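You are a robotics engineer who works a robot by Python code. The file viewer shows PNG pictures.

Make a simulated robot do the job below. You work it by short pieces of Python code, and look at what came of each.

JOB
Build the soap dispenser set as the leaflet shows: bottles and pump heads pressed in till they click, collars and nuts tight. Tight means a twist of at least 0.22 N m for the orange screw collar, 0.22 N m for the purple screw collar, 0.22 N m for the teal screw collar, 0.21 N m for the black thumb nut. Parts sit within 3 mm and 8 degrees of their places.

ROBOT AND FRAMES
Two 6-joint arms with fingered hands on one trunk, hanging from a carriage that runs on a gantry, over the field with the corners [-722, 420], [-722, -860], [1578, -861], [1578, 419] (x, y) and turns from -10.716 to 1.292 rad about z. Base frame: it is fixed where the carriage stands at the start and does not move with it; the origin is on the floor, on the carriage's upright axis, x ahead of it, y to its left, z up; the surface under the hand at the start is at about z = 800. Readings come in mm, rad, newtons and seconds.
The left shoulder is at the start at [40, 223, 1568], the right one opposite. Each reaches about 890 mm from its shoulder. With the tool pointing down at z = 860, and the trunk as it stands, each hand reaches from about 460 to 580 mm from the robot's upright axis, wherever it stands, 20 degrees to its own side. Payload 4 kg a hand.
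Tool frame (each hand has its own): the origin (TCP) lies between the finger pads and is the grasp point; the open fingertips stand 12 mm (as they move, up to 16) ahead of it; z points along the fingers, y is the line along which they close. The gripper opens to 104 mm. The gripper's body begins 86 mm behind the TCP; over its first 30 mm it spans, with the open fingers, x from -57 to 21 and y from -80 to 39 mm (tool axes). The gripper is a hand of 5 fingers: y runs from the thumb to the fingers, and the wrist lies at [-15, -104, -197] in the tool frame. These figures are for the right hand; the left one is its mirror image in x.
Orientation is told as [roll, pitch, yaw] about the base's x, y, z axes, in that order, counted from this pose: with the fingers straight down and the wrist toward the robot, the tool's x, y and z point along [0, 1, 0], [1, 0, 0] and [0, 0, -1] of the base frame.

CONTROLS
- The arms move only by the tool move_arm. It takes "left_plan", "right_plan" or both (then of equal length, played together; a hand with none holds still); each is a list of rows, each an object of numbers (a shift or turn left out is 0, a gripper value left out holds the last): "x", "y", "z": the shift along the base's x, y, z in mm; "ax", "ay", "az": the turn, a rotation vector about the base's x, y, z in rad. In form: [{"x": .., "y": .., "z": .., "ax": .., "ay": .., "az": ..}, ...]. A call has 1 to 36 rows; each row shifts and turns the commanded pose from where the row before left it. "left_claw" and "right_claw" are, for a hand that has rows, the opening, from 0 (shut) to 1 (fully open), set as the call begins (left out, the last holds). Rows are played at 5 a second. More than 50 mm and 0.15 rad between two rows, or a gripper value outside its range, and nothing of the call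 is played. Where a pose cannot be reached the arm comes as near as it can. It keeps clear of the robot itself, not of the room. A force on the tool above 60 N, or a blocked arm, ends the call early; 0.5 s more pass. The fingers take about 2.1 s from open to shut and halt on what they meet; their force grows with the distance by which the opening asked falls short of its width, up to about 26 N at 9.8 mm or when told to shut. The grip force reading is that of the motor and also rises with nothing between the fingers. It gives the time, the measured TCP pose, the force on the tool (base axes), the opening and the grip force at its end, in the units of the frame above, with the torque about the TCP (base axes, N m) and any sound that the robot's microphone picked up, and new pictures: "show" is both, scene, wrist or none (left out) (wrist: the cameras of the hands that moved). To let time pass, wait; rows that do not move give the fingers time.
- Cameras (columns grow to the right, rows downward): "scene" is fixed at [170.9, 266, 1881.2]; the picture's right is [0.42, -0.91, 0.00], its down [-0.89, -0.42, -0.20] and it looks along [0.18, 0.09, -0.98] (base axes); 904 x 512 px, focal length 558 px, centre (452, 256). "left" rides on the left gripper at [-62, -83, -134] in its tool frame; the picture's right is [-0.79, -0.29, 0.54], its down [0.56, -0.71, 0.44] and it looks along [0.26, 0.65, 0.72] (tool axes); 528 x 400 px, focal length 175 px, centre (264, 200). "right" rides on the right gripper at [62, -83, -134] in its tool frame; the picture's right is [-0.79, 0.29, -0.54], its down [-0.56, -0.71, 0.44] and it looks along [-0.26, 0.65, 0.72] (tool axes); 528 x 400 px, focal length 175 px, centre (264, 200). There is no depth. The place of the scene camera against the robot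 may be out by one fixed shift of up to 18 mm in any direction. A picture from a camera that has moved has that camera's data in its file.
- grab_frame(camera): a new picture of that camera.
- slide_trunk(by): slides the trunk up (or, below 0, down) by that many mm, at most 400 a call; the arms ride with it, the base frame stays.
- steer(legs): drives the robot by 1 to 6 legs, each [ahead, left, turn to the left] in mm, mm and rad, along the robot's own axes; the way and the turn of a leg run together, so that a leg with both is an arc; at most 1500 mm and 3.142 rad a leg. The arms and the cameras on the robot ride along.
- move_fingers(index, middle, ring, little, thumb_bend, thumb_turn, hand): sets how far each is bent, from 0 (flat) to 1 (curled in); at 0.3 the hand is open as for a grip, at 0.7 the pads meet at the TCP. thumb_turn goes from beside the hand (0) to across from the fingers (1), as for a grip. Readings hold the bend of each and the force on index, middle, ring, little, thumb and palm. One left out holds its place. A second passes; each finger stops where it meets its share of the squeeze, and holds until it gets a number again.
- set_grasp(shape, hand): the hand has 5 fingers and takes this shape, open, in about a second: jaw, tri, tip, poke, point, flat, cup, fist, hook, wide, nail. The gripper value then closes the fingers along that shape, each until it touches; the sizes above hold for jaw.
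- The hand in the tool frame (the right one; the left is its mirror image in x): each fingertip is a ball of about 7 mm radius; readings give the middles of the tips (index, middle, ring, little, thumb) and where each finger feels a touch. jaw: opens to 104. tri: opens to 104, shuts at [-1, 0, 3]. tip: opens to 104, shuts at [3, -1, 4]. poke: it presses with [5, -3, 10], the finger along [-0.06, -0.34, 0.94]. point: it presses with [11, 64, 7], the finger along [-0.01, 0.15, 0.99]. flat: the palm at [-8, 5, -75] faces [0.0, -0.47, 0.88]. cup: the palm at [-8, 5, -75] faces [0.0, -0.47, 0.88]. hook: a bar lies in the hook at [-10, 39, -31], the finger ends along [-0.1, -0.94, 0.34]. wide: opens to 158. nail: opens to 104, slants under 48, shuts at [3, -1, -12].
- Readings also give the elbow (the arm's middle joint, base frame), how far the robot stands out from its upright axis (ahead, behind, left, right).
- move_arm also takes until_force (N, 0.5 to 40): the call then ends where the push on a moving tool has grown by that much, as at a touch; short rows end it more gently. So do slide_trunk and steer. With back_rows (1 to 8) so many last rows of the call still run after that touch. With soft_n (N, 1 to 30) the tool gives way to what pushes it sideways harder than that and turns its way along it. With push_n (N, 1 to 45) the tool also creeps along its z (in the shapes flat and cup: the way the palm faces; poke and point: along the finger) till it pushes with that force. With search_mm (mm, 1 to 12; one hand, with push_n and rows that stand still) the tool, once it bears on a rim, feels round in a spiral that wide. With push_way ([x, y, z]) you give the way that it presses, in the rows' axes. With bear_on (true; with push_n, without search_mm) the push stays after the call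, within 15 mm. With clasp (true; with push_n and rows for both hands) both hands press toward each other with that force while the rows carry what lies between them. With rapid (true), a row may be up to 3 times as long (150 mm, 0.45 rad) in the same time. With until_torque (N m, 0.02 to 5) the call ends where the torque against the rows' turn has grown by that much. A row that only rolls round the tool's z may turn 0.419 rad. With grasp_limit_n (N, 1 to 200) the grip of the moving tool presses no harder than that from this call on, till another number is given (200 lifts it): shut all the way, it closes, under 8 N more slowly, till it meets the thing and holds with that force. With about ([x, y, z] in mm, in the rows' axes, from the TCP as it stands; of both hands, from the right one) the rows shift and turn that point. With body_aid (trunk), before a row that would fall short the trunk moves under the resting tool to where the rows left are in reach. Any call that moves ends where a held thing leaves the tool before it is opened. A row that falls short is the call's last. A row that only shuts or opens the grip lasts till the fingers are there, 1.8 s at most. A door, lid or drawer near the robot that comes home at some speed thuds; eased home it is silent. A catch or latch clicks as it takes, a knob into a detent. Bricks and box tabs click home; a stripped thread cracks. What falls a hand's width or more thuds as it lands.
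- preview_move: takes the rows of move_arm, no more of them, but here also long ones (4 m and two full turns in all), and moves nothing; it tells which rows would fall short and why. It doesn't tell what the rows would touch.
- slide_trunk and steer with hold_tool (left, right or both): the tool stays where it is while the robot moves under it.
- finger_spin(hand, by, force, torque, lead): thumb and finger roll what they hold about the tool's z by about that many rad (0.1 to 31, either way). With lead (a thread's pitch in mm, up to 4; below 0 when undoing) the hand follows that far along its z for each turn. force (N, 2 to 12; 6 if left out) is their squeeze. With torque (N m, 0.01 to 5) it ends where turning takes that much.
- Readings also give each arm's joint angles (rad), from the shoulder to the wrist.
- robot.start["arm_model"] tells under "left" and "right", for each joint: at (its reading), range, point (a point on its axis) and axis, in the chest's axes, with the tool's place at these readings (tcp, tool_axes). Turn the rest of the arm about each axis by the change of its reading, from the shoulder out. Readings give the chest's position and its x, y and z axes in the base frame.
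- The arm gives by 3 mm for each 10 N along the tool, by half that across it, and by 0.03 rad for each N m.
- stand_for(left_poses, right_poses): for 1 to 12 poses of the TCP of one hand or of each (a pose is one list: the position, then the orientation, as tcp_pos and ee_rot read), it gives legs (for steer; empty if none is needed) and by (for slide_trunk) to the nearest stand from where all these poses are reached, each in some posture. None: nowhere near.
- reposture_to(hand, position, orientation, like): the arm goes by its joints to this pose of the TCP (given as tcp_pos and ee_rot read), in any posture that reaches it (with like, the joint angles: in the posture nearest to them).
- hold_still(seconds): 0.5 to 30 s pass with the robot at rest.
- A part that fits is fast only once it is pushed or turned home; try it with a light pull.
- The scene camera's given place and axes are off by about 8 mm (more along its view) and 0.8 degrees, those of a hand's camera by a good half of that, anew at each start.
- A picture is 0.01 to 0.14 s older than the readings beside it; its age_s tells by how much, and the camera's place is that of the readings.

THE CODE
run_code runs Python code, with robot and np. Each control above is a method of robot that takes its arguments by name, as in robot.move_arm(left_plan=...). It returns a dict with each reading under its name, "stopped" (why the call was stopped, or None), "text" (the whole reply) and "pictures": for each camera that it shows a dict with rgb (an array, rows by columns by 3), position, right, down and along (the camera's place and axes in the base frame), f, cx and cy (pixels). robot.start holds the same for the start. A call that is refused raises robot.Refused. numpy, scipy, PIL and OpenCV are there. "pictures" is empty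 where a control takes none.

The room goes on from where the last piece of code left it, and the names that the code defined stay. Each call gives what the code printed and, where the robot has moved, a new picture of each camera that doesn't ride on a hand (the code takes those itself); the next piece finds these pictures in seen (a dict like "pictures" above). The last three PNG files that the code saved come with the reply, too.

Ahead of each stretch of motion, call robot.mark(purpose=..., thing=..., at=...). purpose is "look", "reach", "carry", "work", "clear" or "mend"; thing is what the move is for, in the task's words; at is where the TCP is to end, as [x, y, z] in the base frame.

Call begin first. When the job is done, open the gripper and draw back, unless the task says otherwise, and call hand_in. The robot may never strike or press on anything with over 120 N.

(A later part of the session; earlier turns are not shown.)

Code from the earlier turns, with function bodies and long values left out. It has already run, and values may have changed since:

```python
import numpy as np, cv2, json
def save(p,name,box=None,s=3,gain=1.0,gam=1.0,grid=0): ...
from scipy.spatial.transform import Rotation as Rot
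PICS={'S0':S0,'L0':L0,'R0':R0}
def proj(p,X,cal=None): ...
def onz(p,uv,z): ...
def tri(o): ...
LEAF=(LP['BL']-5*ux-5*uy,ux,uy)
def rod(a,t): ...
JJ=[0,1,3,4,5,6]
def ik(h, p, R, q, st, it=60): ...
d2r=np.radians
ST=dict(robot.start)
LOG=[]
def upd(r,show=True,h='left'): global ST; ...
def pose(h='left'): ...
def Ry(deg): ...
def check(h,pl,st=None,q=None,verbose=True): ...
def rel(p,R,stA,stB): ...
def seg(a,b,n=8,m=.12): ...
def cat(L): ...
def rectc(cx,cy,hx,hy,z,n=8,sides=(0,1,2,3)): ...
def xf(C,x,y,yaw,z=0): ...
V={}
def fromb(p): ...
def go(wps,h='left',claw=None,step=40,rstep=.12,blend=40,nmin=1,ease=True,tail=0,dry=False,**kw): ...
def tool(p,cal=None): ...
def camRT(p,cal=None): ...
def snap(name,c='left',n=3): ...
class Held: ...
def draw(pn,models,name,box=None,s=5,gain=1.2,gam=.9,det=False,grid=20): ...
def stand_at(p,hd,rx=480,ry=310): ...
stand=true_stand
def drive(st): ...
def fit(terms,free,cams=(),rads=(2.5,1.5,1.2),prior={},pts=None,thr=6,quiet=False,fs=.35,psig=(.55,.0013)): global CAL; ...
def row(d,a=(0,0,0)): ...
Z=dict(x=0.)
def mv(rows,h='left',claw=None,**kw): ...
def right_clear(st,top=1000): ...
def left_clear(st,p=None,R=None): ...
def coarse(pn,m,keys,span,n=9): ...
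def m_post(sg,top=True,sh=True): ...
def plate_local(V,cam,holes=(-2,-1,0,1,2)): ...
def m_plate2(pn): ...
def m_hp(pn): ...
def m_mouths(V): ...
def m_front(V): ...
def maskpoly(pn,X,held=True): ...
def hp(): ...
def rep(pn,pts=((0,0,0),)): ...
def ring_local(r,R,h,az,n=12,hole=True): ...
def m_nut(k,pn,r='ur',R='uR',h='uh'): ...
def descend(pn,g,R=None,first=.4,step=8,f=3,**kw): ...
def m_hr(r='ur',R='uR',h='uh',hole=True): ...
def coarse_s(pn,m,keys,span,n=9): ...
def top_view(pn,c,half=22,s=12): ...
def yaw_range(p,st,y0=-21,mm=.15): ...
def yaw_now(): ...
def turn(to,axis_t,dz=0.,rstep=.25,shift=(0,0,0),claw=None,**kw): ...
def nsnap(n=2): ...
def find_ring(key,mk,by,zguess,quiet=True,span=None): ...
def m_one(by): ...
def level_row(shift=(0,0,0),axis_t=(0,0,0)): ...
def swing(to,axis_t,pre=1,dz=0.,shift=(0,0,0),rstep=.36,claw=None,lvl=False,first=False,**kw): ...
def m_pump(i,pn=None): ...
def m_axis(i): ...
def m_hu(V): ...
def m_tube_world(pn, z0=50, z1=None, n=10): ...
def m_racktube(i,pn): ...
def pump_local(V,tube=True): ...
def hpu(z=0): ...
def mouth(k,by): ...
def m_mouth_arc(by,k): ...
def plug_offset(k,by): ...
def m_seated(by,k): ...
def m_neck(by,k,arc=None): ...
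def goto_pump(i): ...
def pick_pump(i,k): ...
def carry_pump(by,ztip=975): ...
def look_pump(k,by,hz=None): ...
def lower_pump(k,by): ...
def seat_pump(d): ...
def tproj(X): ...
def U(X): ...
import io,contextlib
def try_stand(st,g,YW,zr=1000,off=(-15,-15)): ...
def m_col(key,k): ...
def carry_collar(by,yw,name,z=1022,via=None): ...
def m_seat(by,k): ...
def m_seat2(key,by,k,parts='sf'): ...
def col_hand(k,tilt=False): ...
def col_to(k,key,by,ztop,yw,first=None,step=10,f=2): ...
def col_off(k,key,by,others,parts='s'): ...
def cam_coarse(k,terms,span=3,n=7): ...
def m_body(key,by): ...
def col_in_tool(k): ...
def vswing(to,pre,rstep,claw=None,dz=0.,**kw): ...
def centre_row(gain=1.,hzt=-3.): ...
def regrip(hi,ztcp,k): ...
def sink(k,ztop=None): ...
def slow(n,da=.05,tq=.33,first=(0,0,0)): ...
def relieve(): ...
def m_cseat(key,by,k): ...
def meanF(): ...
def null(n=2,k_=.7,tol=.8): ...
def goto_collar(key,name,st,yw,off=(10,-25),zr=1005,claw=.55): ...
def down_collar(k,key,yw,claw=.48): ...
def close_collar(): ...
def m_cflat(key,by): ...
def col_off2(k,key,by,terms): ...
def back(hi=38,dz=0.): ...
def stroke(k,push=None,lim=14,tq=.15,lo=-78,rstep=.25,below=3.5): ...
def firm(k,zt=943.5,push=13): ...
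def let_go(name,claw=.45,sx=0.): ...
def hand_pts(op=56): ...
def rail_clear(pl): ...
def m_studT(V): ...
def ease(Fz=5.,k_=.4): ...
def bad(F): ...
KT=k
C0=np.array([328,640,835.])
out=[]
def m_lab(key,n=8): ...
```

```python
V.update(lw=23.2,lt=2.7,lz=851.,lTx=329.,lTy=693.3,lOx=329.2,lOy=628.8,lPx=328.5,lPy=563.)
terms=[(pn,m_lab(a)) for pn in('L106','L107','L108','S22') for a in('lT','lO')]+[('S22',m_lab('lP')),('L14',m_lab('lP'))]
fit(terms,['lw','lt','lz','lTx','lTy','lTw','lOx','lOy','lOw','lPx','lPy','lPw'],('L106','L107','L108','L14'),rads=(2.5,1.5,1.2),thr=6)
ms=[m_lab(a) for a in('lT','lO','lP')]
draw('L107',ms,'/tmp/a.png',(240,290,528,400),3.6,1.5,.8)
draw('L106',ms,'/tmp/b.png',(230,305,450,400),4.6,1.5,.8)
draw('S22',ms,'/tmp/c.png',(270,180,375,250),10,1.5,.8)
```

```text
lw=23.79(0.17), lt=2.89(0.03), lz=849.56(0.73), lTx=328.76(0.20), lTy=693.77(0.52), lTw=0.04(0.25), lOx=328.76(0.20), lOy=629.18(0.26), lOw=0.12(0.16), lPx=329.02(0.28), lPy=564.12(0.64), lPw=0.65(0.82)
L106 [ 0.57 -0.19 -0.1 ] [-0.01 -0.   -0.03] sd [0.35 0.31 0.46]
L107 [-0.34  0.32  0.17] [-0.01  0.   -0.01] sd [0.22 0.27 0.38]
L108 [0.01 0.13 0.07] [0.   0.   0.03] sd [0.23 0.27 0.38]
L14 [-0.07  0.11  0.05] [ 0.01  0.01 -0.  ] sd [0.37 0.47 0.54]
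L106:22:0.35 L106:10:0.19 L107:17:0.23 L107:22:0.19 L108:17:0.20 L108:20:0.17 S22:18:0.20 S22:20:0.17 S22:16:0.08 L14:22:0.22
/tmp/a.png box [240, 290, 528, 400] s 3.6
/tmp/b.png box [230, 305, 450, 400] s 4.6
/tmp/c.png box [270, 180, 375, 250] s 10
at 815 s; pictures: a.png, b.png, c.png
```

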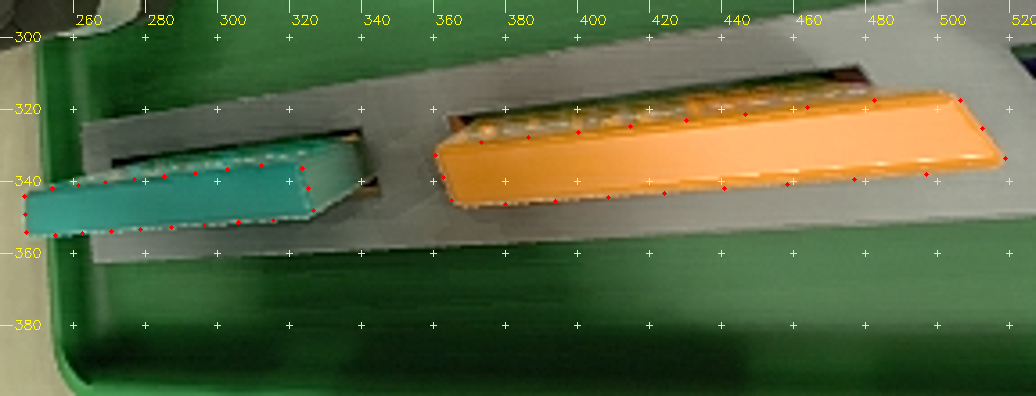

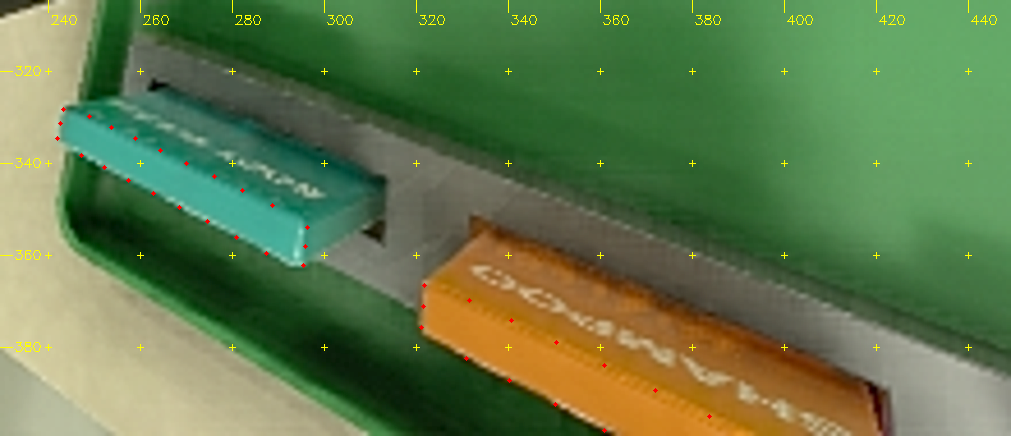

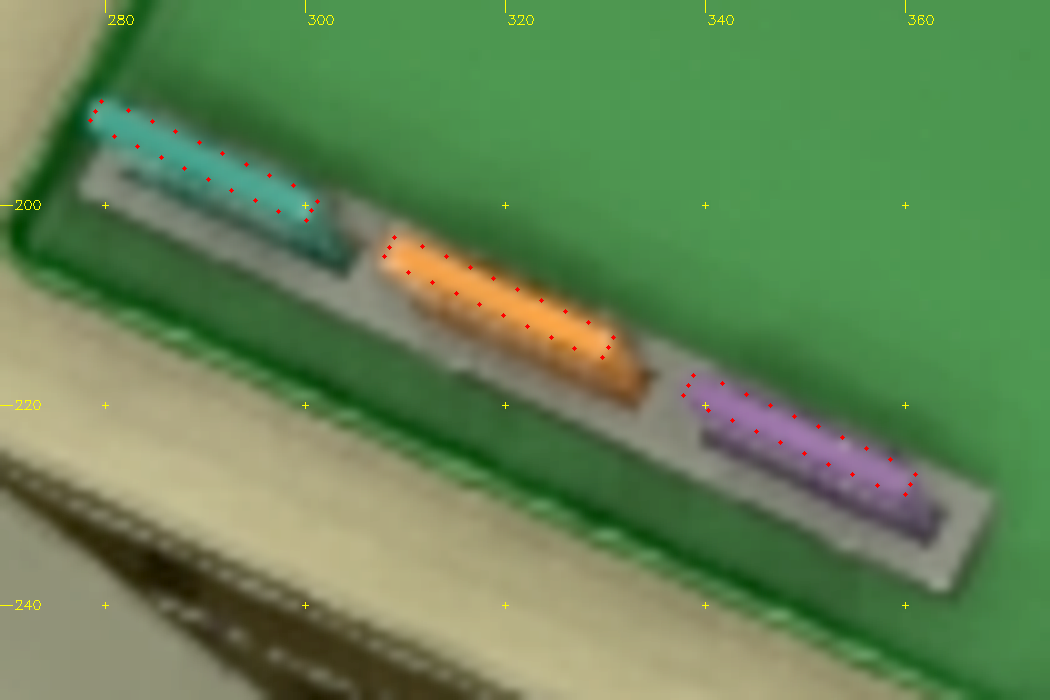

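```python
for l in LOG:
    if l.get('left_shape')=='tip' and l['time_s']<130: print(l['time_s'],l['left_gripper_width'],l['left_fingertips'])
coarse_s('S22',m_front,['bx','by','bw'],[5,5,2],n=9)
fit([(KT,m_front),('S22',m_front),(KT,m_cseat('qT',-68,KT)),('S22',m_cseat('qO',68,'S22'))],['qTx','qTy','bx','by','bw'],(KT,),rads=(2.5,1.5,1.2),thr=5,prior=dict(bx=3,by=3,bw=1,qTx=1.5,qTy=1.5))
def Rl(yaw,th): return Ry(yaw)@rod([0,1,0],-d2r(th))
print(Rl(90,28).round(2))
pp=np.array([329,629,850.])
res_=[]
for hd in(10,22,35):
  for rx in(440,500,560,620):
    for ry in(220,300,380,460):
        st=stand_at(pp,hd,rx,ry);ok=[]
        q=np.array([.3,.4,0,1.2,-.3,-1.,.9])
        for z in(850,900):
            q,e,mar,Pj=ik('left',(329,629,z),Rl(90,28),q,st);ok.append((e,mar))
        if max(o[0] for o in ok)<1: print(hd,rx,ry,np.round(st[:2]),'mar %.2f'%min(o[1] for o in ok),q[JJ].round(2),Pj[3].round())
```

```text
107.6 99.0 [[-11.1, 56.5, 2.7], [10.2, -3.8, -43.5], [26.2, -6.8, -54.9], [42.2, -8.9, -62.5], [0.0, -59.1, 2.0]]
110.2 43.2 [[-8.1, 27.7, 3.9], [10.4, -4.0, -47.2], [26.8, -7.1, -56.0], [41.5, -9.6, -61.5], [-0.2, -29.9, 3.3]]
111.9 43.2 [[-8.1, 27.7, 3.9], [10.4, -4.0, -47.2], [26.8, -7.1, -56.0], [41.5, -9.6, -61.5], [-0.2, -29.9, 3.3]]
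114.2 21.2 [[-7.1, 16.0, 3.6], [9.5, -3.7, -56.3], [26.8, -6.3, -65.9], [41.8, -9.3, -69.1], [0.9, -18.9, 3.2]]
116.5 21.2 [[-7.1, 16.0, 3.6], [9.6, -2.6, -58.3], [27.4, -4.6, -65.3], [42.9, -7.9, -70.0], [-1.2, -19.3, 3.5]]
118.5 21.1 [[-7.4, 14.9, 4.3], [9.6, -2.6, -58.3], [27.4, -4.6, -65.3], [42.9, -7.9, -70.0], [-1.0, -20.1, 3.2]]
coarse {'bx': 538.0, 'by': 47.3, 'bw': -22.2}
qTx=-0.04(0.53), qTy=-0.11(0.35), bx=538.61(0.18), by=47.51(0.17), bw=-21.51(0.12)
L138 [ 0.55  0.77 -0.26] [ 0.04 -0.04 -0.03] sd [0.3  0.32 0.5 ]
L138:52:0.30 S22:74:0.18 L138:16:0.20 S22:29:0.21
[[-0.88  0.    0.47]
 [ 0.    1.   -0.  ]
 [-0.47  0.   -0.88]]
10 440 300 [-52. 257.] mar 0.21 [-0.18 -0.19  1.78 -0.8  -1.08  1.68] [ -69.  415. 1053.]
10 440 380 [-38. 178.] mar 0.47 [-0.18  0.07  1.79 -0.57 -1.12  1.72] [ -73.  424. 1048.]
10 440 460 [-24. 100.] mar 0.69 [-0.2   0.33  1.75 -0.35 -1.09  1.8 ] [ -77.  430. 1066.]
10 500 220 [-125.  326.] mar 0.04 [-0.01 -0.36  1.54 -1.02 -1.05  1.77] [ -76.  437. 1069.]
10 500 300 [-111.  247.] mar 0.24 [-0.   -0.16  1.6  -0.79 -1.1   1.71] [ -72.  425. 1051.]
10 500 380 [-97. 168.] mar 0.46 [-0.    0.06  1.62 -0.57 -1.11  1.7 ] [ -72.  420. 1047.]
10 500 460 [-84.  89.] mar 0.65 [-0.    0.28  1.57 -0.37 -1.07  1.73] [ -71.  414. 1060.]
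10 560 220 [-184.  315.] mar 0.09 [ 0.17 -0.31  1.33 -0.99 -1.08  1.83] [ -80.  454. 1073.]
10 560 300 [-170.  236.] mar 0.27 [ 0.17 -0.13  1.4  -0.78 -1.09  1.75] [ -75.  433. 1060.]
10 560 380 [-157.  158.] mar 0.45 [ 0.17  0.05  1.4  -0.58 -1.08  1.72] [ -71.  417. 1058.]
10 560 460 [-143.   79.] mar 0.61 [ 0.19  0.23  1.35 -0.4  -1.03  1.7 ] [ -65.  400. 1068.]
10 620 220 [-243.  305.] mar 0.14 [ 0.36 -0.26  1.07 -0.97 -1.06  1.92] [ -83.  470. 1091.]
10 620 300 [-229.  226.] mar 0.29 [ 0.35 -0.11  1.14 -0.79 -1.05  1.82] [ -77.  440. 1081.]
10 620 380 [-216.  147.] mar 0.45 [ 0.36  0.05  1.14 -0.61 -1.01  1.76] [ -70.  415. 1080.]
10 620 460 [-202.   68.] mar 0.59 [ 0.39  0.2   1.07 -0.45 -0.94  1.71] [ -59.  389. 1090.]
22 440 220 [  3. 260.] mar 0.02 [-0.22 -0.38  1.79 -0.87 -0.9   1.45] [ -33.  347. 1073.]
22 440 300 [ 33. 186.] mar 0.28 [-0.22 -0.12  1.84 -0.61 -0.99  1.46] [ -38.  353. 1051.]
22 440 380 [ 63. 112.] mar 0.54 [-0.23  0.16  1.84 -0.39 -1.01  1.55] [ -48.  367. 1053.]
22 440 460 [93. 38.] mar 0.74 [-0.26  0.43  1.78 -0.19 -0.95  1.66] [ -53.  373. 1080.]
22 500 220 [-52. 238.] mar 0.08 [-0.05 -0.32  1.62 -0.85 -0.95  1.51] [ -44.  363. 1064.]
22 500 300 [-22. 164.] mar 0.30 [-0.04 -0.1   1.68 -0.61 -1.01  1.48] [ -42.  358. 1048.]
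22 500 380 [ 8. 89.] mar 0.52 [-0.05  0.13  1.68 -0.39 -1.02  1.51] [ -43.  359. 1049.]
22 500 460 [38. 15.] mar 0.71 [-0.05  0.36  1.61 -0.19 -0.96  1.55] [ -42.  353. 1067.]
22 560 220 [-108.  215.] mar 0.13 [ 0.13 -0.27  1.43 -0.83 -0.97  1.57] [ -52.  378. 1066.]
22 560 300 [-78. 141.] mar 0.32 [ 0.13 -0.08  1.48 -0.61 -1.    1.51] [ -45.  363. 1055.]
22 560 380 [-48.  67.] mar 0.50 [ 0.13  0.11  1.47 -0.4  -0.98  1.49] [ -40.  353. 1056.]
22 560 460 [-18.  -7.] mar 0.67 [ 0.14  0.3   1.41 -0.21 -0.92  1.48] [ -31.  338. 1070.]
22 620 220 [-163.  193.] mar 0.17 [ 0.31 -0.23  1.18 -0.83 -0.95  1.66] [ -59.  391. 1081.]
22 620 300 [-133.  119.] mar 0.33 [ 0.31 -0.07  1.23 -0.63 -0.95  1.57] [ -48.  368. 1073.]
22 620 380 [-104.   44.] mar 0.49 [ 0.32  0.1   1.22 -0.43 -0.92  1.51] [ -36.  348. 1075.]
22 620 460 [-74. -30.] mar 0.63 [ 0.35  0.25  1.14 -0.26 -0.85  1.45] [ -20.  325. 1088.]
35 440 220 [ 95. 196.] mar 0.09 [-0.24 -0.31  1.87 -0.59 -0.87  1.14] [  20.  286. 1066.]
35 440 300 [141. 131.] mar 0.38 [-0.25 -0.02  1.9  -0.37 -0.94  1.22] [   6.  298. 1050.]
35 440 380 [187.  65.] mar 0.63 [-0.27  0.27  1.87 -0.17 -0.91  1.35] [ -11.  313. 1064.]
35 440 460 [232.  -0.] mar 0.73 [-0.3   0.54  1.78  0.01 -0.8   1.47] [ -13.  316. 1100.]
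35 500 220 [ 46. 162.] mar 0.14 [-0.07 -0.26  1.71 -0.59 -0.9   1.2 ] [   7.  298. 1057.]
35 500 300 [91. 96.] mar 0.38 [-0.07 -0.02  1.74 -0.37 -0.95  1.22] [   5.  299. 1046.]
35 500 380 [137.  31.] mar 0.60 [-0.08  0.23  1.72 -0.16 -0.93  1.28] [  -0.  302. 1054.]
35 500 460 [183. -35.] mar 0.79 [-0.09  0.45  1.63  0.04 -0.84  1.32] [   5.  296. 1080.]
35 560 220 [ -4. 128.] mar 0.18 [ 0.1  -0.22  1.51 -0.59 -0.91  1.26] [  -3.  308. 1060.]
35 560 300 [42. 62.] mar 0.38 [ 0.1  -0.02  1.55 -0.37 -0.93  1.23] [   4.  300. 1052.]
35 560 380 [88. -3.] mar 0.57 [ 0.1   0.19  1.52 -0.16 -0.91  1.23] [   9.  293. 1058.]
35 560 460 [134. -69.] mar 0.73 [ 0.12  0.38  1.43  0.04 -0.84  1.21] [  22.  280. 1077.]
35 620 220 [-53.  93.] mar 0.22 [ 0.28 -0.18  1.28 -0.6  -0.87  1.34] [ -11.  317. 1074.]
35 620 300 [-7. 28.] mar 0.39 [ 0.28 -0.01  1.31 -0.38 -0.88  1.26] [   2.  301. 1069.]
35 620 380 [ 39. -38.] mar 0.55 [ 0.29  0.16  1.28 -0.18 -0.85  1.21] [  17.  286. 1075.]
35 620 460 [  85. -103.] mar 0.68 [ 0.33  0.32  1.18  0.01 -0.78  1.13] [  40.  268. 1092.]
at 815 s; pictures: none, as the robot has not moved
```

```python
TH,PSI,RO=28.,7.4,4.
# label axes in tool axes (label: x=normal to the front, y=along the width, z=down)
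RREL=(rod([1,0,0],-d2r(RO))@rod([0,1,0],-d2r(TH))@rod([0,0,1],-d2r(PSI))).T
PC=np.array([-4.2,-.8,3.5])
Rt=Ry(90)@RREL.T;print(Rt.round(2),'pinch dir',Rt@np.array([-8.1,62.4,.6])/63)
def lab_tcp(top,yaw,depth=5.5,dy=0.):
    Rt=Ry(yaw)@RREL.T;return np.array(top,float)+Ry(yaw)@[0,dy,depth]-Rt@PC,Rt
SL={}
for key,by in(('lP',0),('lO',68),('lT',-68)):
    top=[V[key+'x'],V[key+'y'],V['lz']];p,R=lab_tcp(top,90);st=stand_at(p,10,500,410)
    q=ik('left',p,R,[0,.2,0,1.6,-.5,-1.1,1.7],st)[0];print(key,np.round(st,2));check('left',[(p+[0,0,z],R) for z in np.linspace(0,160,9)],st,q)
    p2,R2=lab_tcp(fromb([V['sx'],by,858]),90+V['bw']);st2=stand_at(p2,10+V['bw'],540,410);print('  ',np.round(st2,2))
    check('left',[(p2+[0,0,z],R2) for z in np.linspace(0,50,4)],st2,q)
    SL[key]=(st,st2)
st=SL['lP'][0];right_clear(st,990)
p,R=lab_tcp([V['lPx'],V['lPy'],1010],90);p1,R1=rel(p,R,st,stand());print(p1);left_clear(st,p1,R1);pl=go([(p1,R1)],dry=True,rstep=.14)
```

```text
[[-0.88 -0.11  0.47]
 [-0.1   0.99  0.06]
 [-0.47  0.01 -0.88]] pinch dir [0.   1.   0.06]
lP [ -97.6    73.71    0.17 1390.9 ]
left n=9 err=0.0 margin=0.50 maxjump=0.08 q=[ 0.09  0.13  1.85 -0.51 -1.45  1.63] elbow=[ -46.  355. 1054.] elbow max y=355 min z=1049
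   [-116.16 -228.99   -0.2  1390.9 ]
left n=4 err=0.0 margin=0.49 maxjump=0.12 q=[ 0.14  0.1   1.44 -0.59 -1.14  1.81] elbow=[  52.   -2. 1056.] elbow max y=-2 min z=1056
lO [ -97.86  138.76    0.17 1390.9 ]
left n=9 err=0.0 margin=0.50 maxjump=0.08 q=[ 0.09  0.13  1.85 -0.51 -1.45  1.63] elbow=[ -46.  420. 1054.] elbow max y=420 min z=1049
   [ -91.22 -165.73   -0.2  1390.9 ]
left n=4 err=0.0 margin=0.49 maxjump=0.12 q=[ 0.14  0.1   1.44 -0.59 -1.14  1.81] elbow=[  77.   61. 1056.] elbow max y=61 min z=1056
lT [ -97.86  203.36    0.17 1390.9 ]
left n=9 err=0.0 margin=0.50 maxjump=0.08 q=[ 0.09  0.13  1.85 -0.51 -1.45  1.63] elbow=[ -46.  484. 1054.] elbow max y=484 min z=1049
   [-141.1  -292.25   -0.2  1390.9 ]
left n=4 err=0.0 margin=0.49 maxjump=0.12 q=[ 0.14  0.1   1.44 -0.59 -1.14  1.81] elbow=[  27.  -65. 1056.] elbow max y=-65 min z=1056
right hand: to assembly 167, to leaflet 350, end [ 400. -254.  997.] lowest 961.0
[ 527.8    31.46 1005.6 ]
left: leaflet 182 way [[528.0, 31.0], [512.0, 135.0], [486.0, 237.0], [451.0, 336.0], [407.0, 431.0], [353.0, 521.0]] [ 324.  564. 1006.]
left n=18 err=0.0 margin=0.49 maxjump=0.14 q=[ 0.09  0.13  1.85 -0.51 -1.45  1.63] elbow=[ 103.   36. 1054.] elbow max y=187 min z=1053
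at 815 s; pictures: none, as the robot has not moved
```

```python
key='lP';st=SL[key][0]
top=np.array([V[key+'x'],V[key+'y'],V['lz']]);p,R=lab_tcp(top,90,dy=-1.5)
robot.mark(purpose='reach',thing='purple label card',at=p.tolist())
upd(robot.set_grasp(shape='tip',hand='left'))
p1,R1=rel(p+[0,0,168],R,st,stand());assert left_clear(st,p1,R1)>40
go([(p1,R1)],claw=.51,rstep=.14)
drive(st)
go([(p+[0,0,70],R),(p+[0,0,24],None)],step=30,blend=20)
k=nsnap(4);print(ST['left_fingertips'])
draw(k,[m_lab(a) for a in('lT','lO','lP')],'/tmp/b.png',s=5,box=(190,170,410,370))
```

```text
t815.5 stop=None p=[ 512.9  -18.5 1013.3] rpy=[  0.1  -0.5 -59.3] F=[-0.8, 0.1, 0.0] M=[-0.03, 0.03, -0.03] w=99.4 gf=0.0 ff=[0.1, 0.0, 0.0, 0.0, 0.0, 0.1]
left: leaflet 187 way [[527.0, 30.0], [512.0, 134.0], [486.0, 236.0], [451.0, 334.0], [407.0, 429.0], [353.0, 520.0]] [ 324.  563. 1013.]
t819.7 stop=None p=[ 525.3   32.8 1013.8] rpy=[-28.   -0.4  66.3] F=[-0.6, 0.0, -0.7] M=[0.04, -0.01, 0.02] w=53.5 gf=0.2 ff=[0.0, 0.1, 0.0, 0.1, 0.0, 0.0]
   left joints allow a turn about the tool's z of: [3.84, -0.873]
t821.9 stop=None p=[ 321.2  573.1 1012.7] rpy=[-28.   -0.4  96.5] F=[0.2, 0.4, 0.1] M=[0.0, 0.02, -0.01] w=53.5 gf=0.0 ff=[0.1, 0.0, 0.1, 0.0, 0.0, 0.0]
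   stand [ -97.     81.1     0.17 1391.  ] wanted [ -97.6    73.7     0.17 1390.9 ]
t824.3 stop=None p=[324.8 562.1 870.7] rpy=[-28.2  -0.5  96.4] F=[-0.4, -0.7, -0.7] M=[-0.04, 0.0, -0.03] w=53.5 gf=0.1 ff=[0.1, 0.0, 0.0, 0.1, 0.0, 0.1]
   left joints allow a turn about the tool's z of: [1.222, -1.571]
[[-7.8, 33.0, 3.1], [10.2, -3.8, -47.2], [25.9, -6.5, -56.2], [41.6, -10.1, -62.4], [0.0, -35.4, 3.0]]
/tmp/b.png box [190, 170, 410, 370] s 5
at 824 s; pictures: scene, b.png
```

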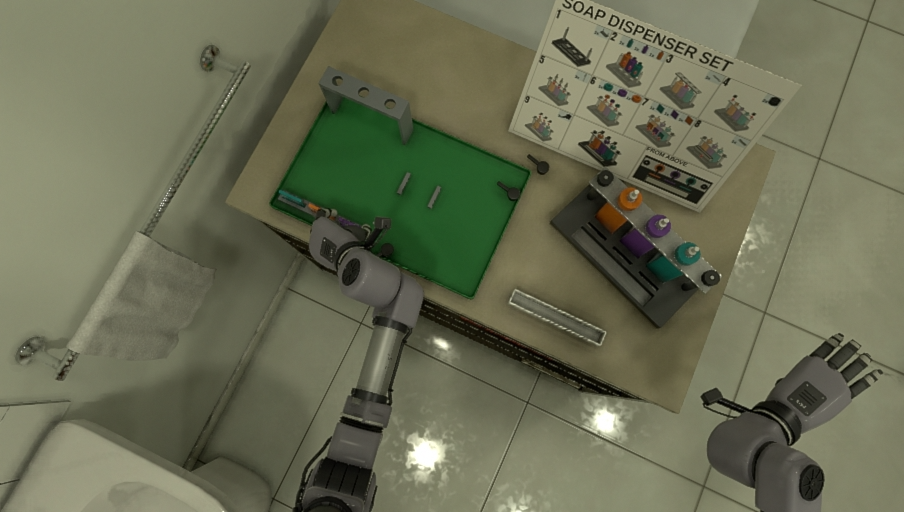

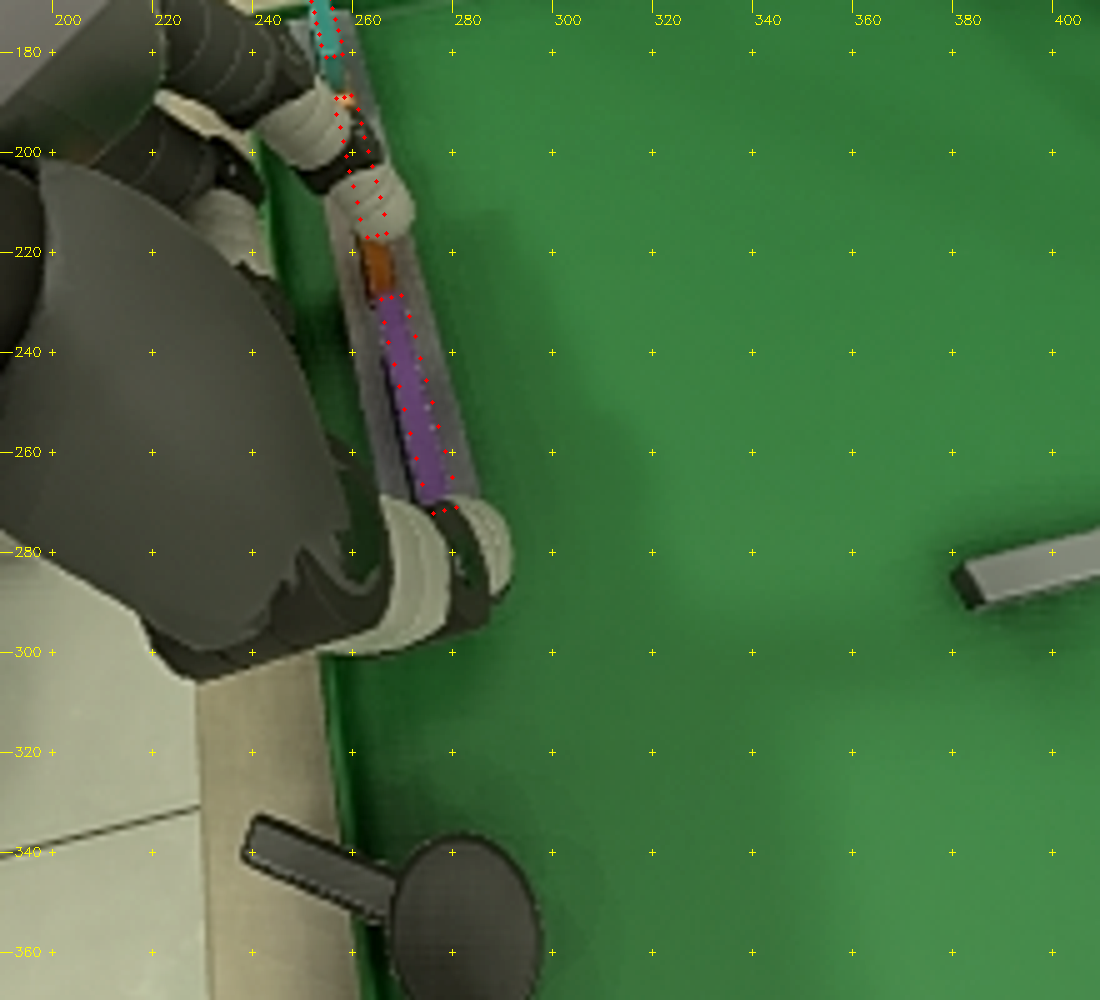

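```python
def m_lab2(key,y0=-20):
    def f(V):
        z=V['lz'];t,w=V['lt'],V['lw']
        return xf(cat([seg((t,y0,z),(t,w-2,z),8,0),seg((-t,y0,z),(-t,w-2,z),8,0),seg((-t,w,z),(t,w,z),3,.3)]),V[key+'x'],V[key+'y'],V[key+'w'])
    return f
def nomask(k): PICS[k]['mask']=np.zeros((400,528),np.uint8);PICS[k].pop('mask2',None)
nomask(k)
fit([(k,m_lab2(key))],[key+'x',key+'y',key+'w'],rads=(1.5,1.2),thr=5,prior={key+'x':2,key+'y':1.5,key+'w':.7})
draw(k,[m_lab2(key)],'/tmp/a.png',s=12,box=(245,205,305,280),det=True)
tips=np.array(ST['left_fingertips']);tp,tR=tool(PICS[k]);print('index',tp+tR@tips[0],'thumb',tp+tR@tips[4])
```

```text
lPx=327.84(0.17), lPy=565.08(0.38), lPw=0.36(0.52)
L139:19:0.14
/tmp/a.png box [245, 205, 305, 280] s 12
index [329.4  595.03 871.63] thumb [330.23 526.31 867.54]
at 824 s; pictures: a.png
```

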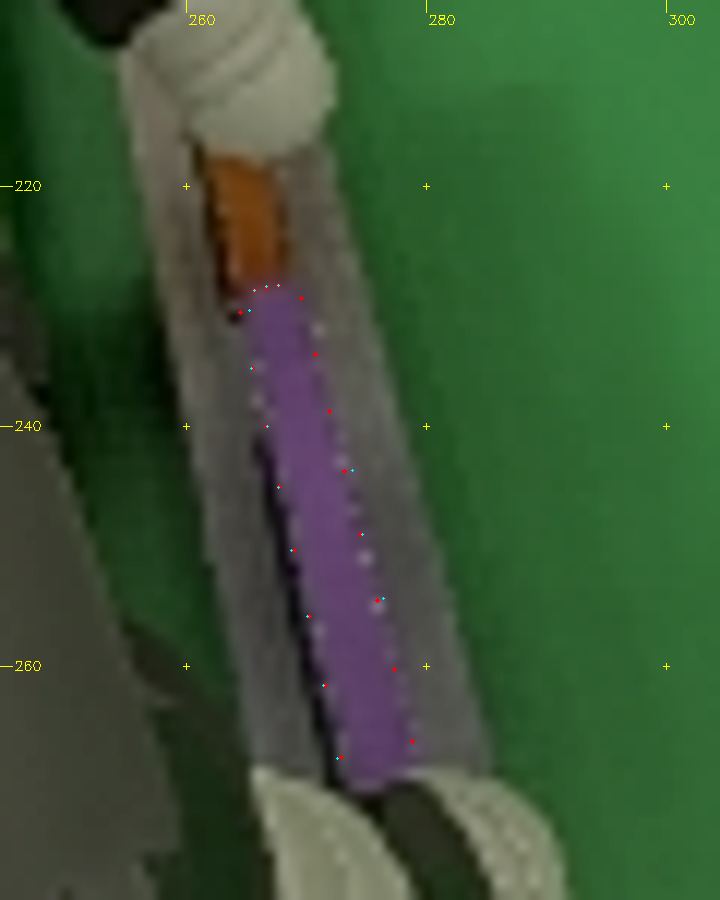

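```python
TIPS0=np.array([[-8.,33.,3.5],[-.1,-35.4,3.]])
def lab_err(k,key,zi,gap=7.9):
    tp,tR=tool(PICS[k]);I,T_=tp+tR@TIPS0[0],tp+tR@TIPS0[1]
    d=np.array([V[key+'x']-(I[0]+T_[0])/2,V[key+'y']+V['lw']+gap-I[1],zi-I[2]]);print('index',I,'thumb',T_,'d',d);return d
def lab_look(key,y0=-12):
    k=nsnap(3);nomask(k)
    with contextlib.redirect_stdout(io.StringIO()): coarse(k,m_lab2(key,y0),[key+'x',key+'y'],[2,2],n=9)
    fit([(k,m_lab2(key,y0))],[key+'x',key+'y'],rads=(1.3,1.2),thr=5,prior={key+'x':2,key+'y':1.5});return k
d=lab_err(k,key,858)
mv([row([d[0]*.7,d[1]*.7,d[2]*.35]),row([d[0]*.3,d[1]*.3,d[2]*.35]),row([0,0,d[2]*.3]),Z],until_force=2.5)
k=lab_look(key);d=lab_err(k,key,846)
draw(k,[m_lab2(key,-12)],'/tmp/a.png',s=12,box=(240,200,305,280),det=True)
```

```text
index [329.77 595.07 871.38] thumb [330.31 526.32 867.59] d [ -2.2    1.7  -13.38]
t825.3 stop=None p=[322.3 563.3 856. ] rpy=[-28.2  -0.5  96.4] F=[0.5, -0.2, 0.1] M=[0.01, 0.01, 0.01] w=53.5 gf=0.0 ff=[0.0, 0.0, 0.1, 0.0, 0.0, 0.0]
   left joints allow a turn about the tool's z of: [1.222, -1.571]
lPx=327.28(0.21), lPy=564.37(0.38)
L140:17:0.32
index [326.91 596.93 856.54] thumb [327.49 528.18 852.74] d [  0.08  -0.88 -10.54]
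/tmp/a.png box [240, 200, 305, 280] s 12
at 825 s; pictures: scene, a.png
```

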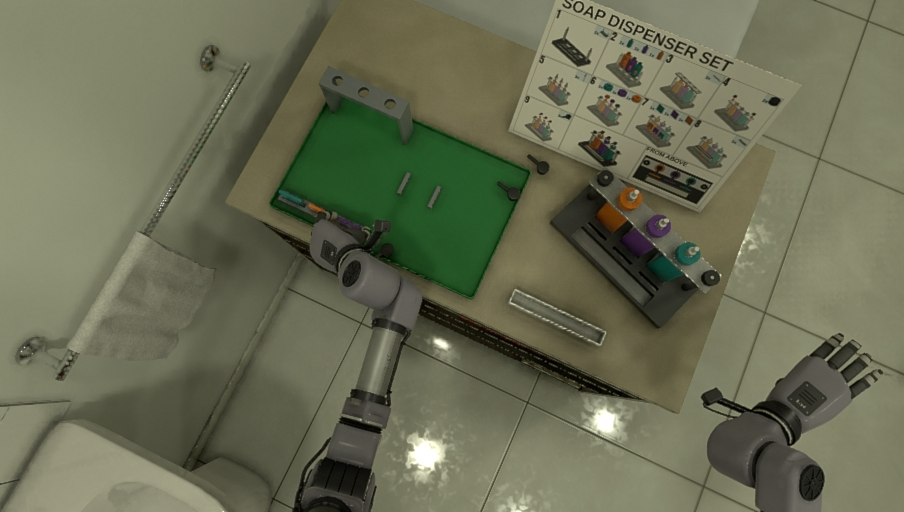

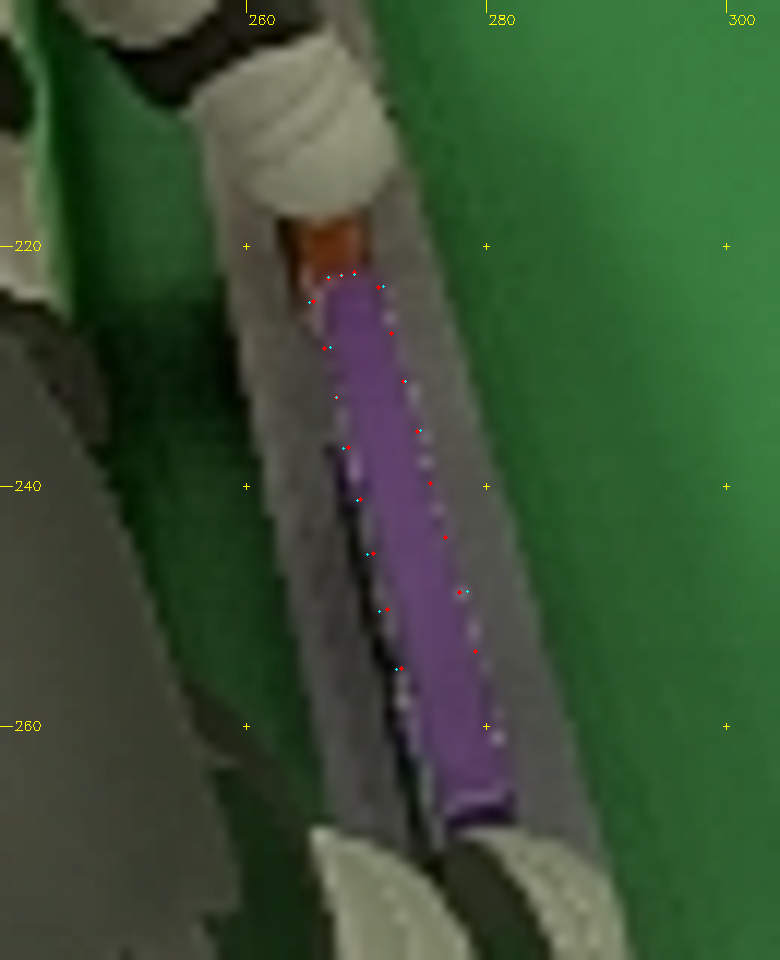

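```python
mv([row([0,-.5,d[2]*.35]),row([0,0,d[2]*.35]),row([0,0,d[2]*.3]),Z],until_force=3)
k=nsnap(2);nomask(k);save(PICS[k],'/tmp/a.png',(240,195,305,280),11,1.3,.9,20)
tp,tR=tool(PICS[k]);print('index',tp+tR@TIPS0[0])
assert LOG[-1]['stopped'] is None
mv([row([0,1.,0]),Z,Z,Z,Z],claw=0,grasp_limit_n=14);print(ST['left_fingertips'])
k=nsnap(3);nomask(k);save(PICS[k],'/tmp/b.png',(240,195,305,280),11,1.3,.9,20)
```

```text
t826.4 stop=None p=[321.3 562.6 844.8] rpy=[-28.2  -0.5  96.4] F=[0.3, -0.1, 0.4] M=[0.01, -0.01, 0.01] w=53.5 gf=0.1 ff=[0.0, 0.0, 0.0, 0.0, 0.0, 0.0]
   left joints allow a turn about the tool's z of: [1.047, -1.571]
index [325.78 595.76 845.67]
t827.9 stop=None p=[322.6 564.1 845.7] rpy=[-28.4  -0.5  96.4] F=[-1.0, 1.3, -0.4] M=[0.03, -0.05, 0.04] w=40.9 gf=13.9 ff=[12.6, 0.0, 0.0, 0.1, 12.6, 0.0]
   left_mean force: [0.06, 0.08, 0.18]
   left_touch: [[-6.9, 22.6, 3.2], -, -, -, [0.5, -23.9, 3.1]]
   right_mean force: [0.16, -0.05, -0.11]
   left joints allow a turn about the tool's z of: [1.047, -1.571]
[[-8.2, 27.2, 4.4], [9.8, -4.0, -54.0], [25.2, -7.1, -63.6], [41.3, -10.6, -67.4], [1.8, -28.3, 2.9]]
at 828 s; pictures: scene, a.png, b.png
```

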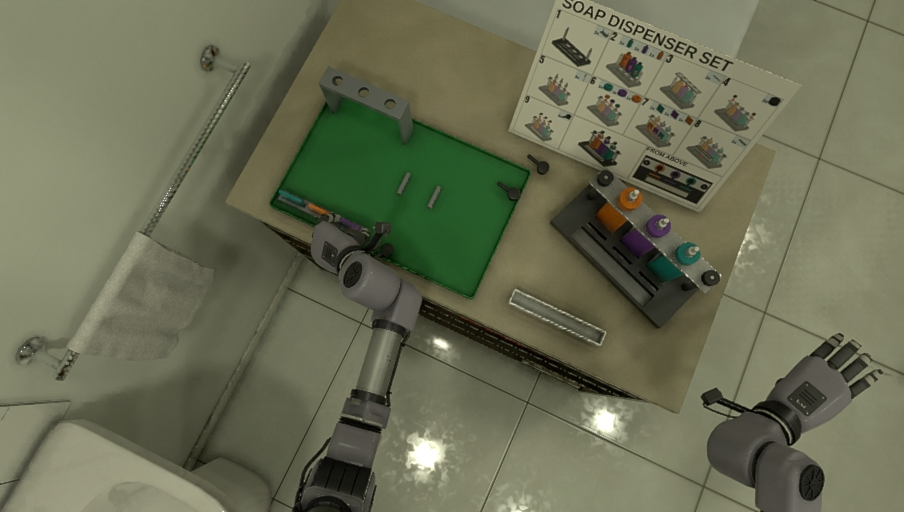

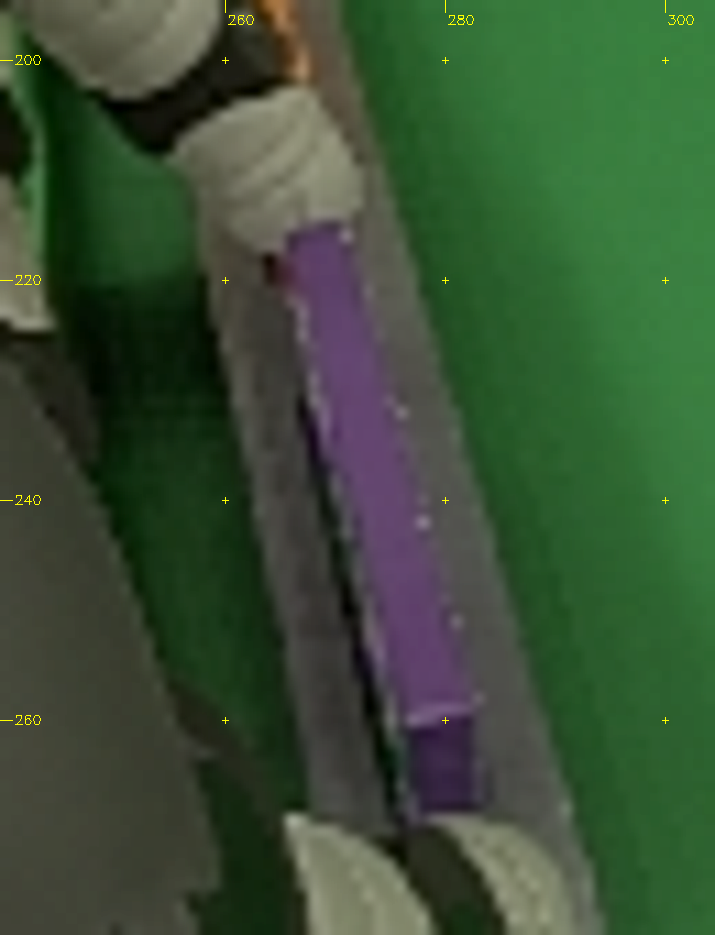

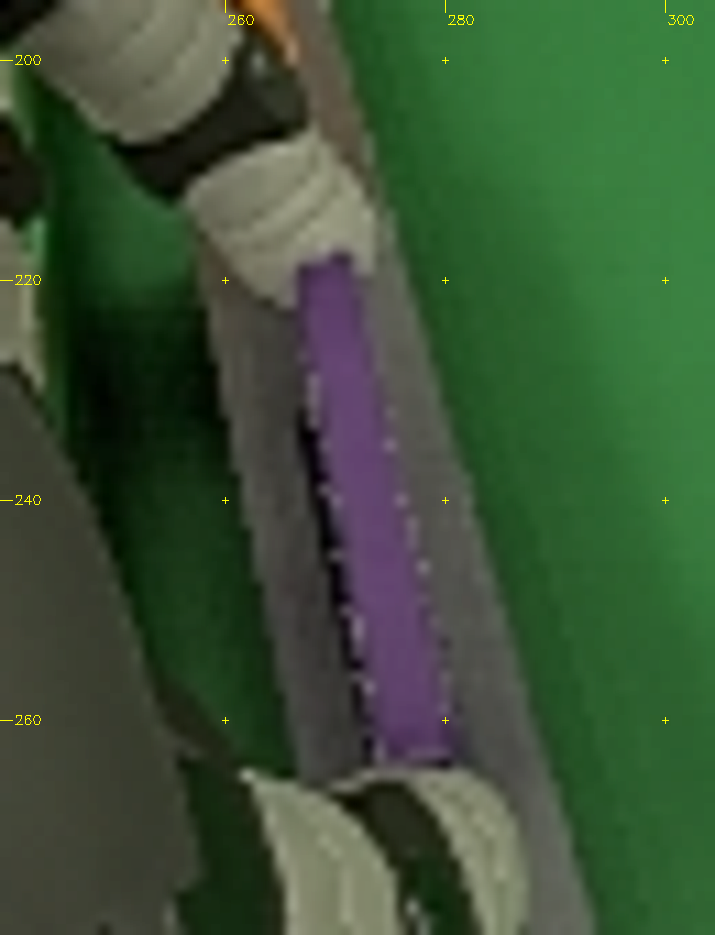

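```python
robot.mark(purpose='carry',thing='purple label card',at=fromb([V['sx'],0,855]).tolist())
p0,_=pose()
go([(p0+[0,0,52],None)],step=9,until_force=5)
k=nsnap(4);nomask(k);snap('S23','scene',4)
save(PICS[k],'/tmp/b.png',(230,195,315,300),9,1.4,.9,20)
save(PICS['S23'],'/tmp/a.png',(290,190,400,270),9,1.5,.8,20)
print(ST['left_fingertips'])
```

```text
t830.5 stop=None p=[321.9 564.7 897.2] rpy=[-28.2  -0.5  96.4] F=[0.3, -0.2, -0.1] M=[0.01, 0.0, -0.03] w=40.9 gf=14.1 ff=[13.0, 0.0, 0.0, 0.0, 13.0, 0.0]
   left_touch: [[-7.7, 23.4, 4.1], -, -, -, [-1.1, -24.3, 3.2]]
   left joints allow a turn about the tool's z of: [4.363, -1.396]
[[-8.2, 27.2, 4.4], [10.3, -2.9, -58.6], [26.8, -4.2, -65.9], [43.1, -6.9, -70.9], [-0.2, -28.7, 3.1]]
at 830 s; pictures: scene, b.png, a.png
```

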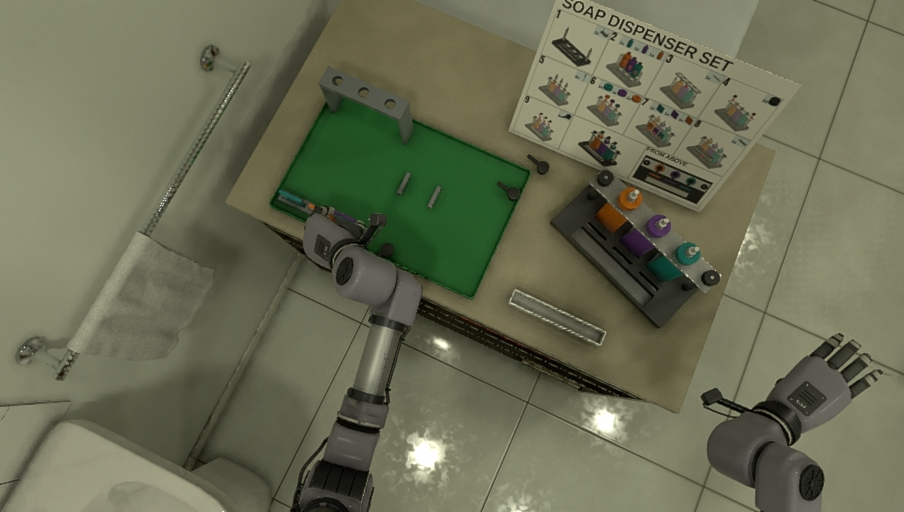

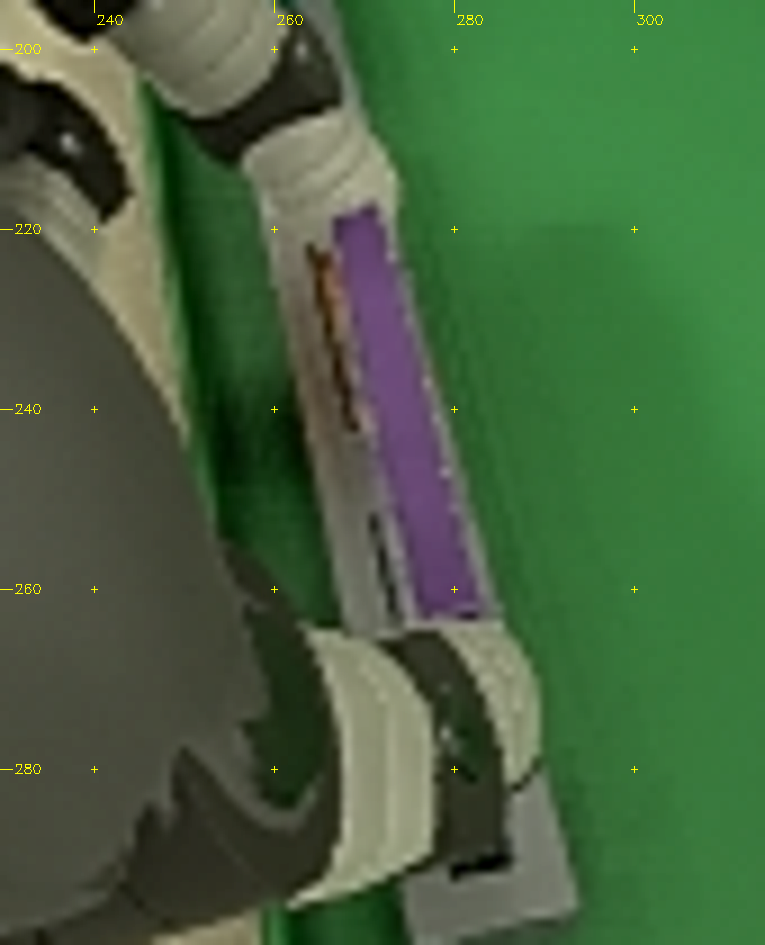

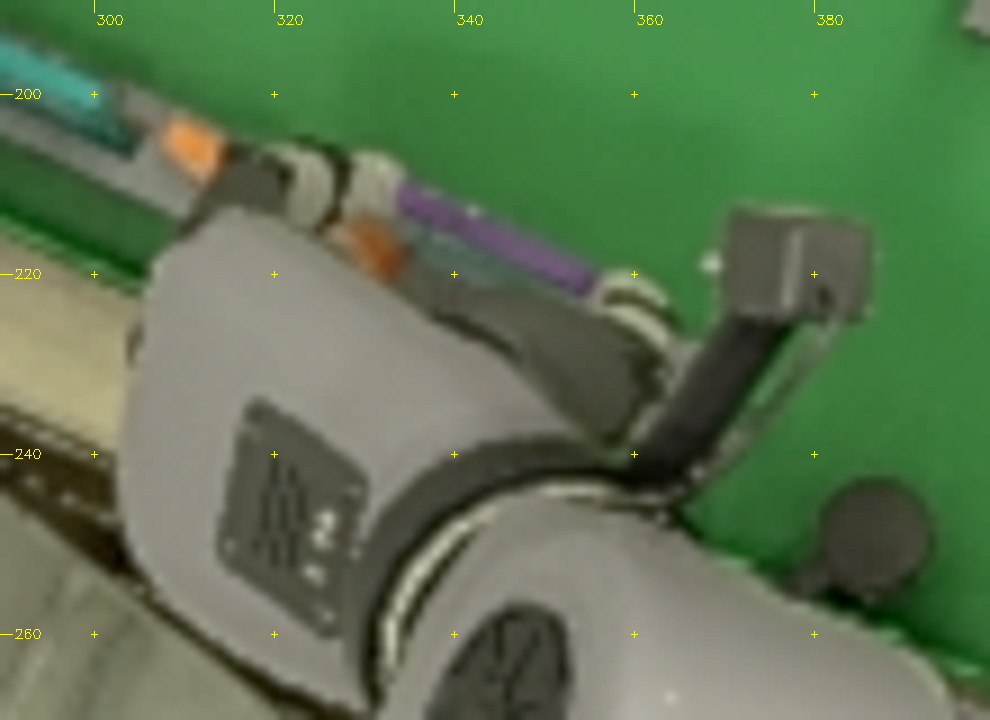

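```python
V['lH']=42.
def hl(V=V):
    # top centre and axes of the held card in tool axes
    Rr=RREL@Rot.from_rotvec(d2r([V['hrx'],V['hry'],V['hrz']])).as_matrix()
    return PC+RREL@np.array([V['hx'],V['hy'],0])+Rr@[0,0,-V['hz']],Rr
def lab_edges(V,z=0.,ends=True):
    t,w=V['lt'],V['lw'];L=[seg((t,-w+3,z),(t,w-2,z),9,0),seg((-t,-w+3,z),(-t,w-2,z),9,0)]
    if ends: L+=[seg((-t,w,z),(t,w,z),3,.3),seg((-t,-w,z),(t,-w,z),3,.3)]
    X,T=cat(L);b,Rr=hl(V);return X@Rr.T+b,T@Rr.T
HL=Held(lab_edges);HLB=Held(lambda V:lab_edges(V,V['lH'],False))
V.update(hx=0,hy=0,hz=5.5,hrx=0,hry=0,hrz=0)
def lab_fit(k,co=True):
    if co:
        with contextlib.redirect_stdout(io.StringIO()): coarse(k,HL,['hx','hy','hrz'],[2,2,4],n=7)
    fit([(k,HL)],['hx','hy','hz','hrx','hrz'],rads=(1.5,1.2),thr=5,prior=dict(hx=2,hy=2,hz=.7,hrx=1,hrz=3))
    tp,tR=tool(PICS[k]);b,Rr=hl();cam=Rr.T@(tR.T@(camRT(PICS[k])[1]-tp)-b);print('camera in card axes',cam)
lab_fit(k)
draw(k,[HL],'/tmp/b.png',s=13,box=(250,205,300,275),det=True,gain=1.4)
draw(k,[HLB],'/tmp/c.png',s=13,box=(250,205,300,275),gain=1.4)
tp,tR=tool(PICS[k])
def w_(m): return lambda V:(lambda C:(C[0]@tR.T+tp,C[1]@tR.T))(m.m(V))
draw('S23',[w_(HL),w_(HLB)],'/tmp/a.png',s=18,box=(320,198,370,238),gain=1.6,gam=.8)
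```

```text
hx=-2.07(0.17), hy=-0.15(0.42), hz=5.41(0.65), hrx=0.28(0.76), hrz=-0.88(0.72)
L143:17:0.10
camera in card axes [   9.96  -78.5  -141.23]
/tmp/b.png box [250, 205, 300, 275] s 13
/tmp/c.png box [250, 205, 300, 275] s 13
/tmp/a.png box [320, 198, 370, 238] s 18
at 830 s; pictures: b.png, c.png, a.png
```

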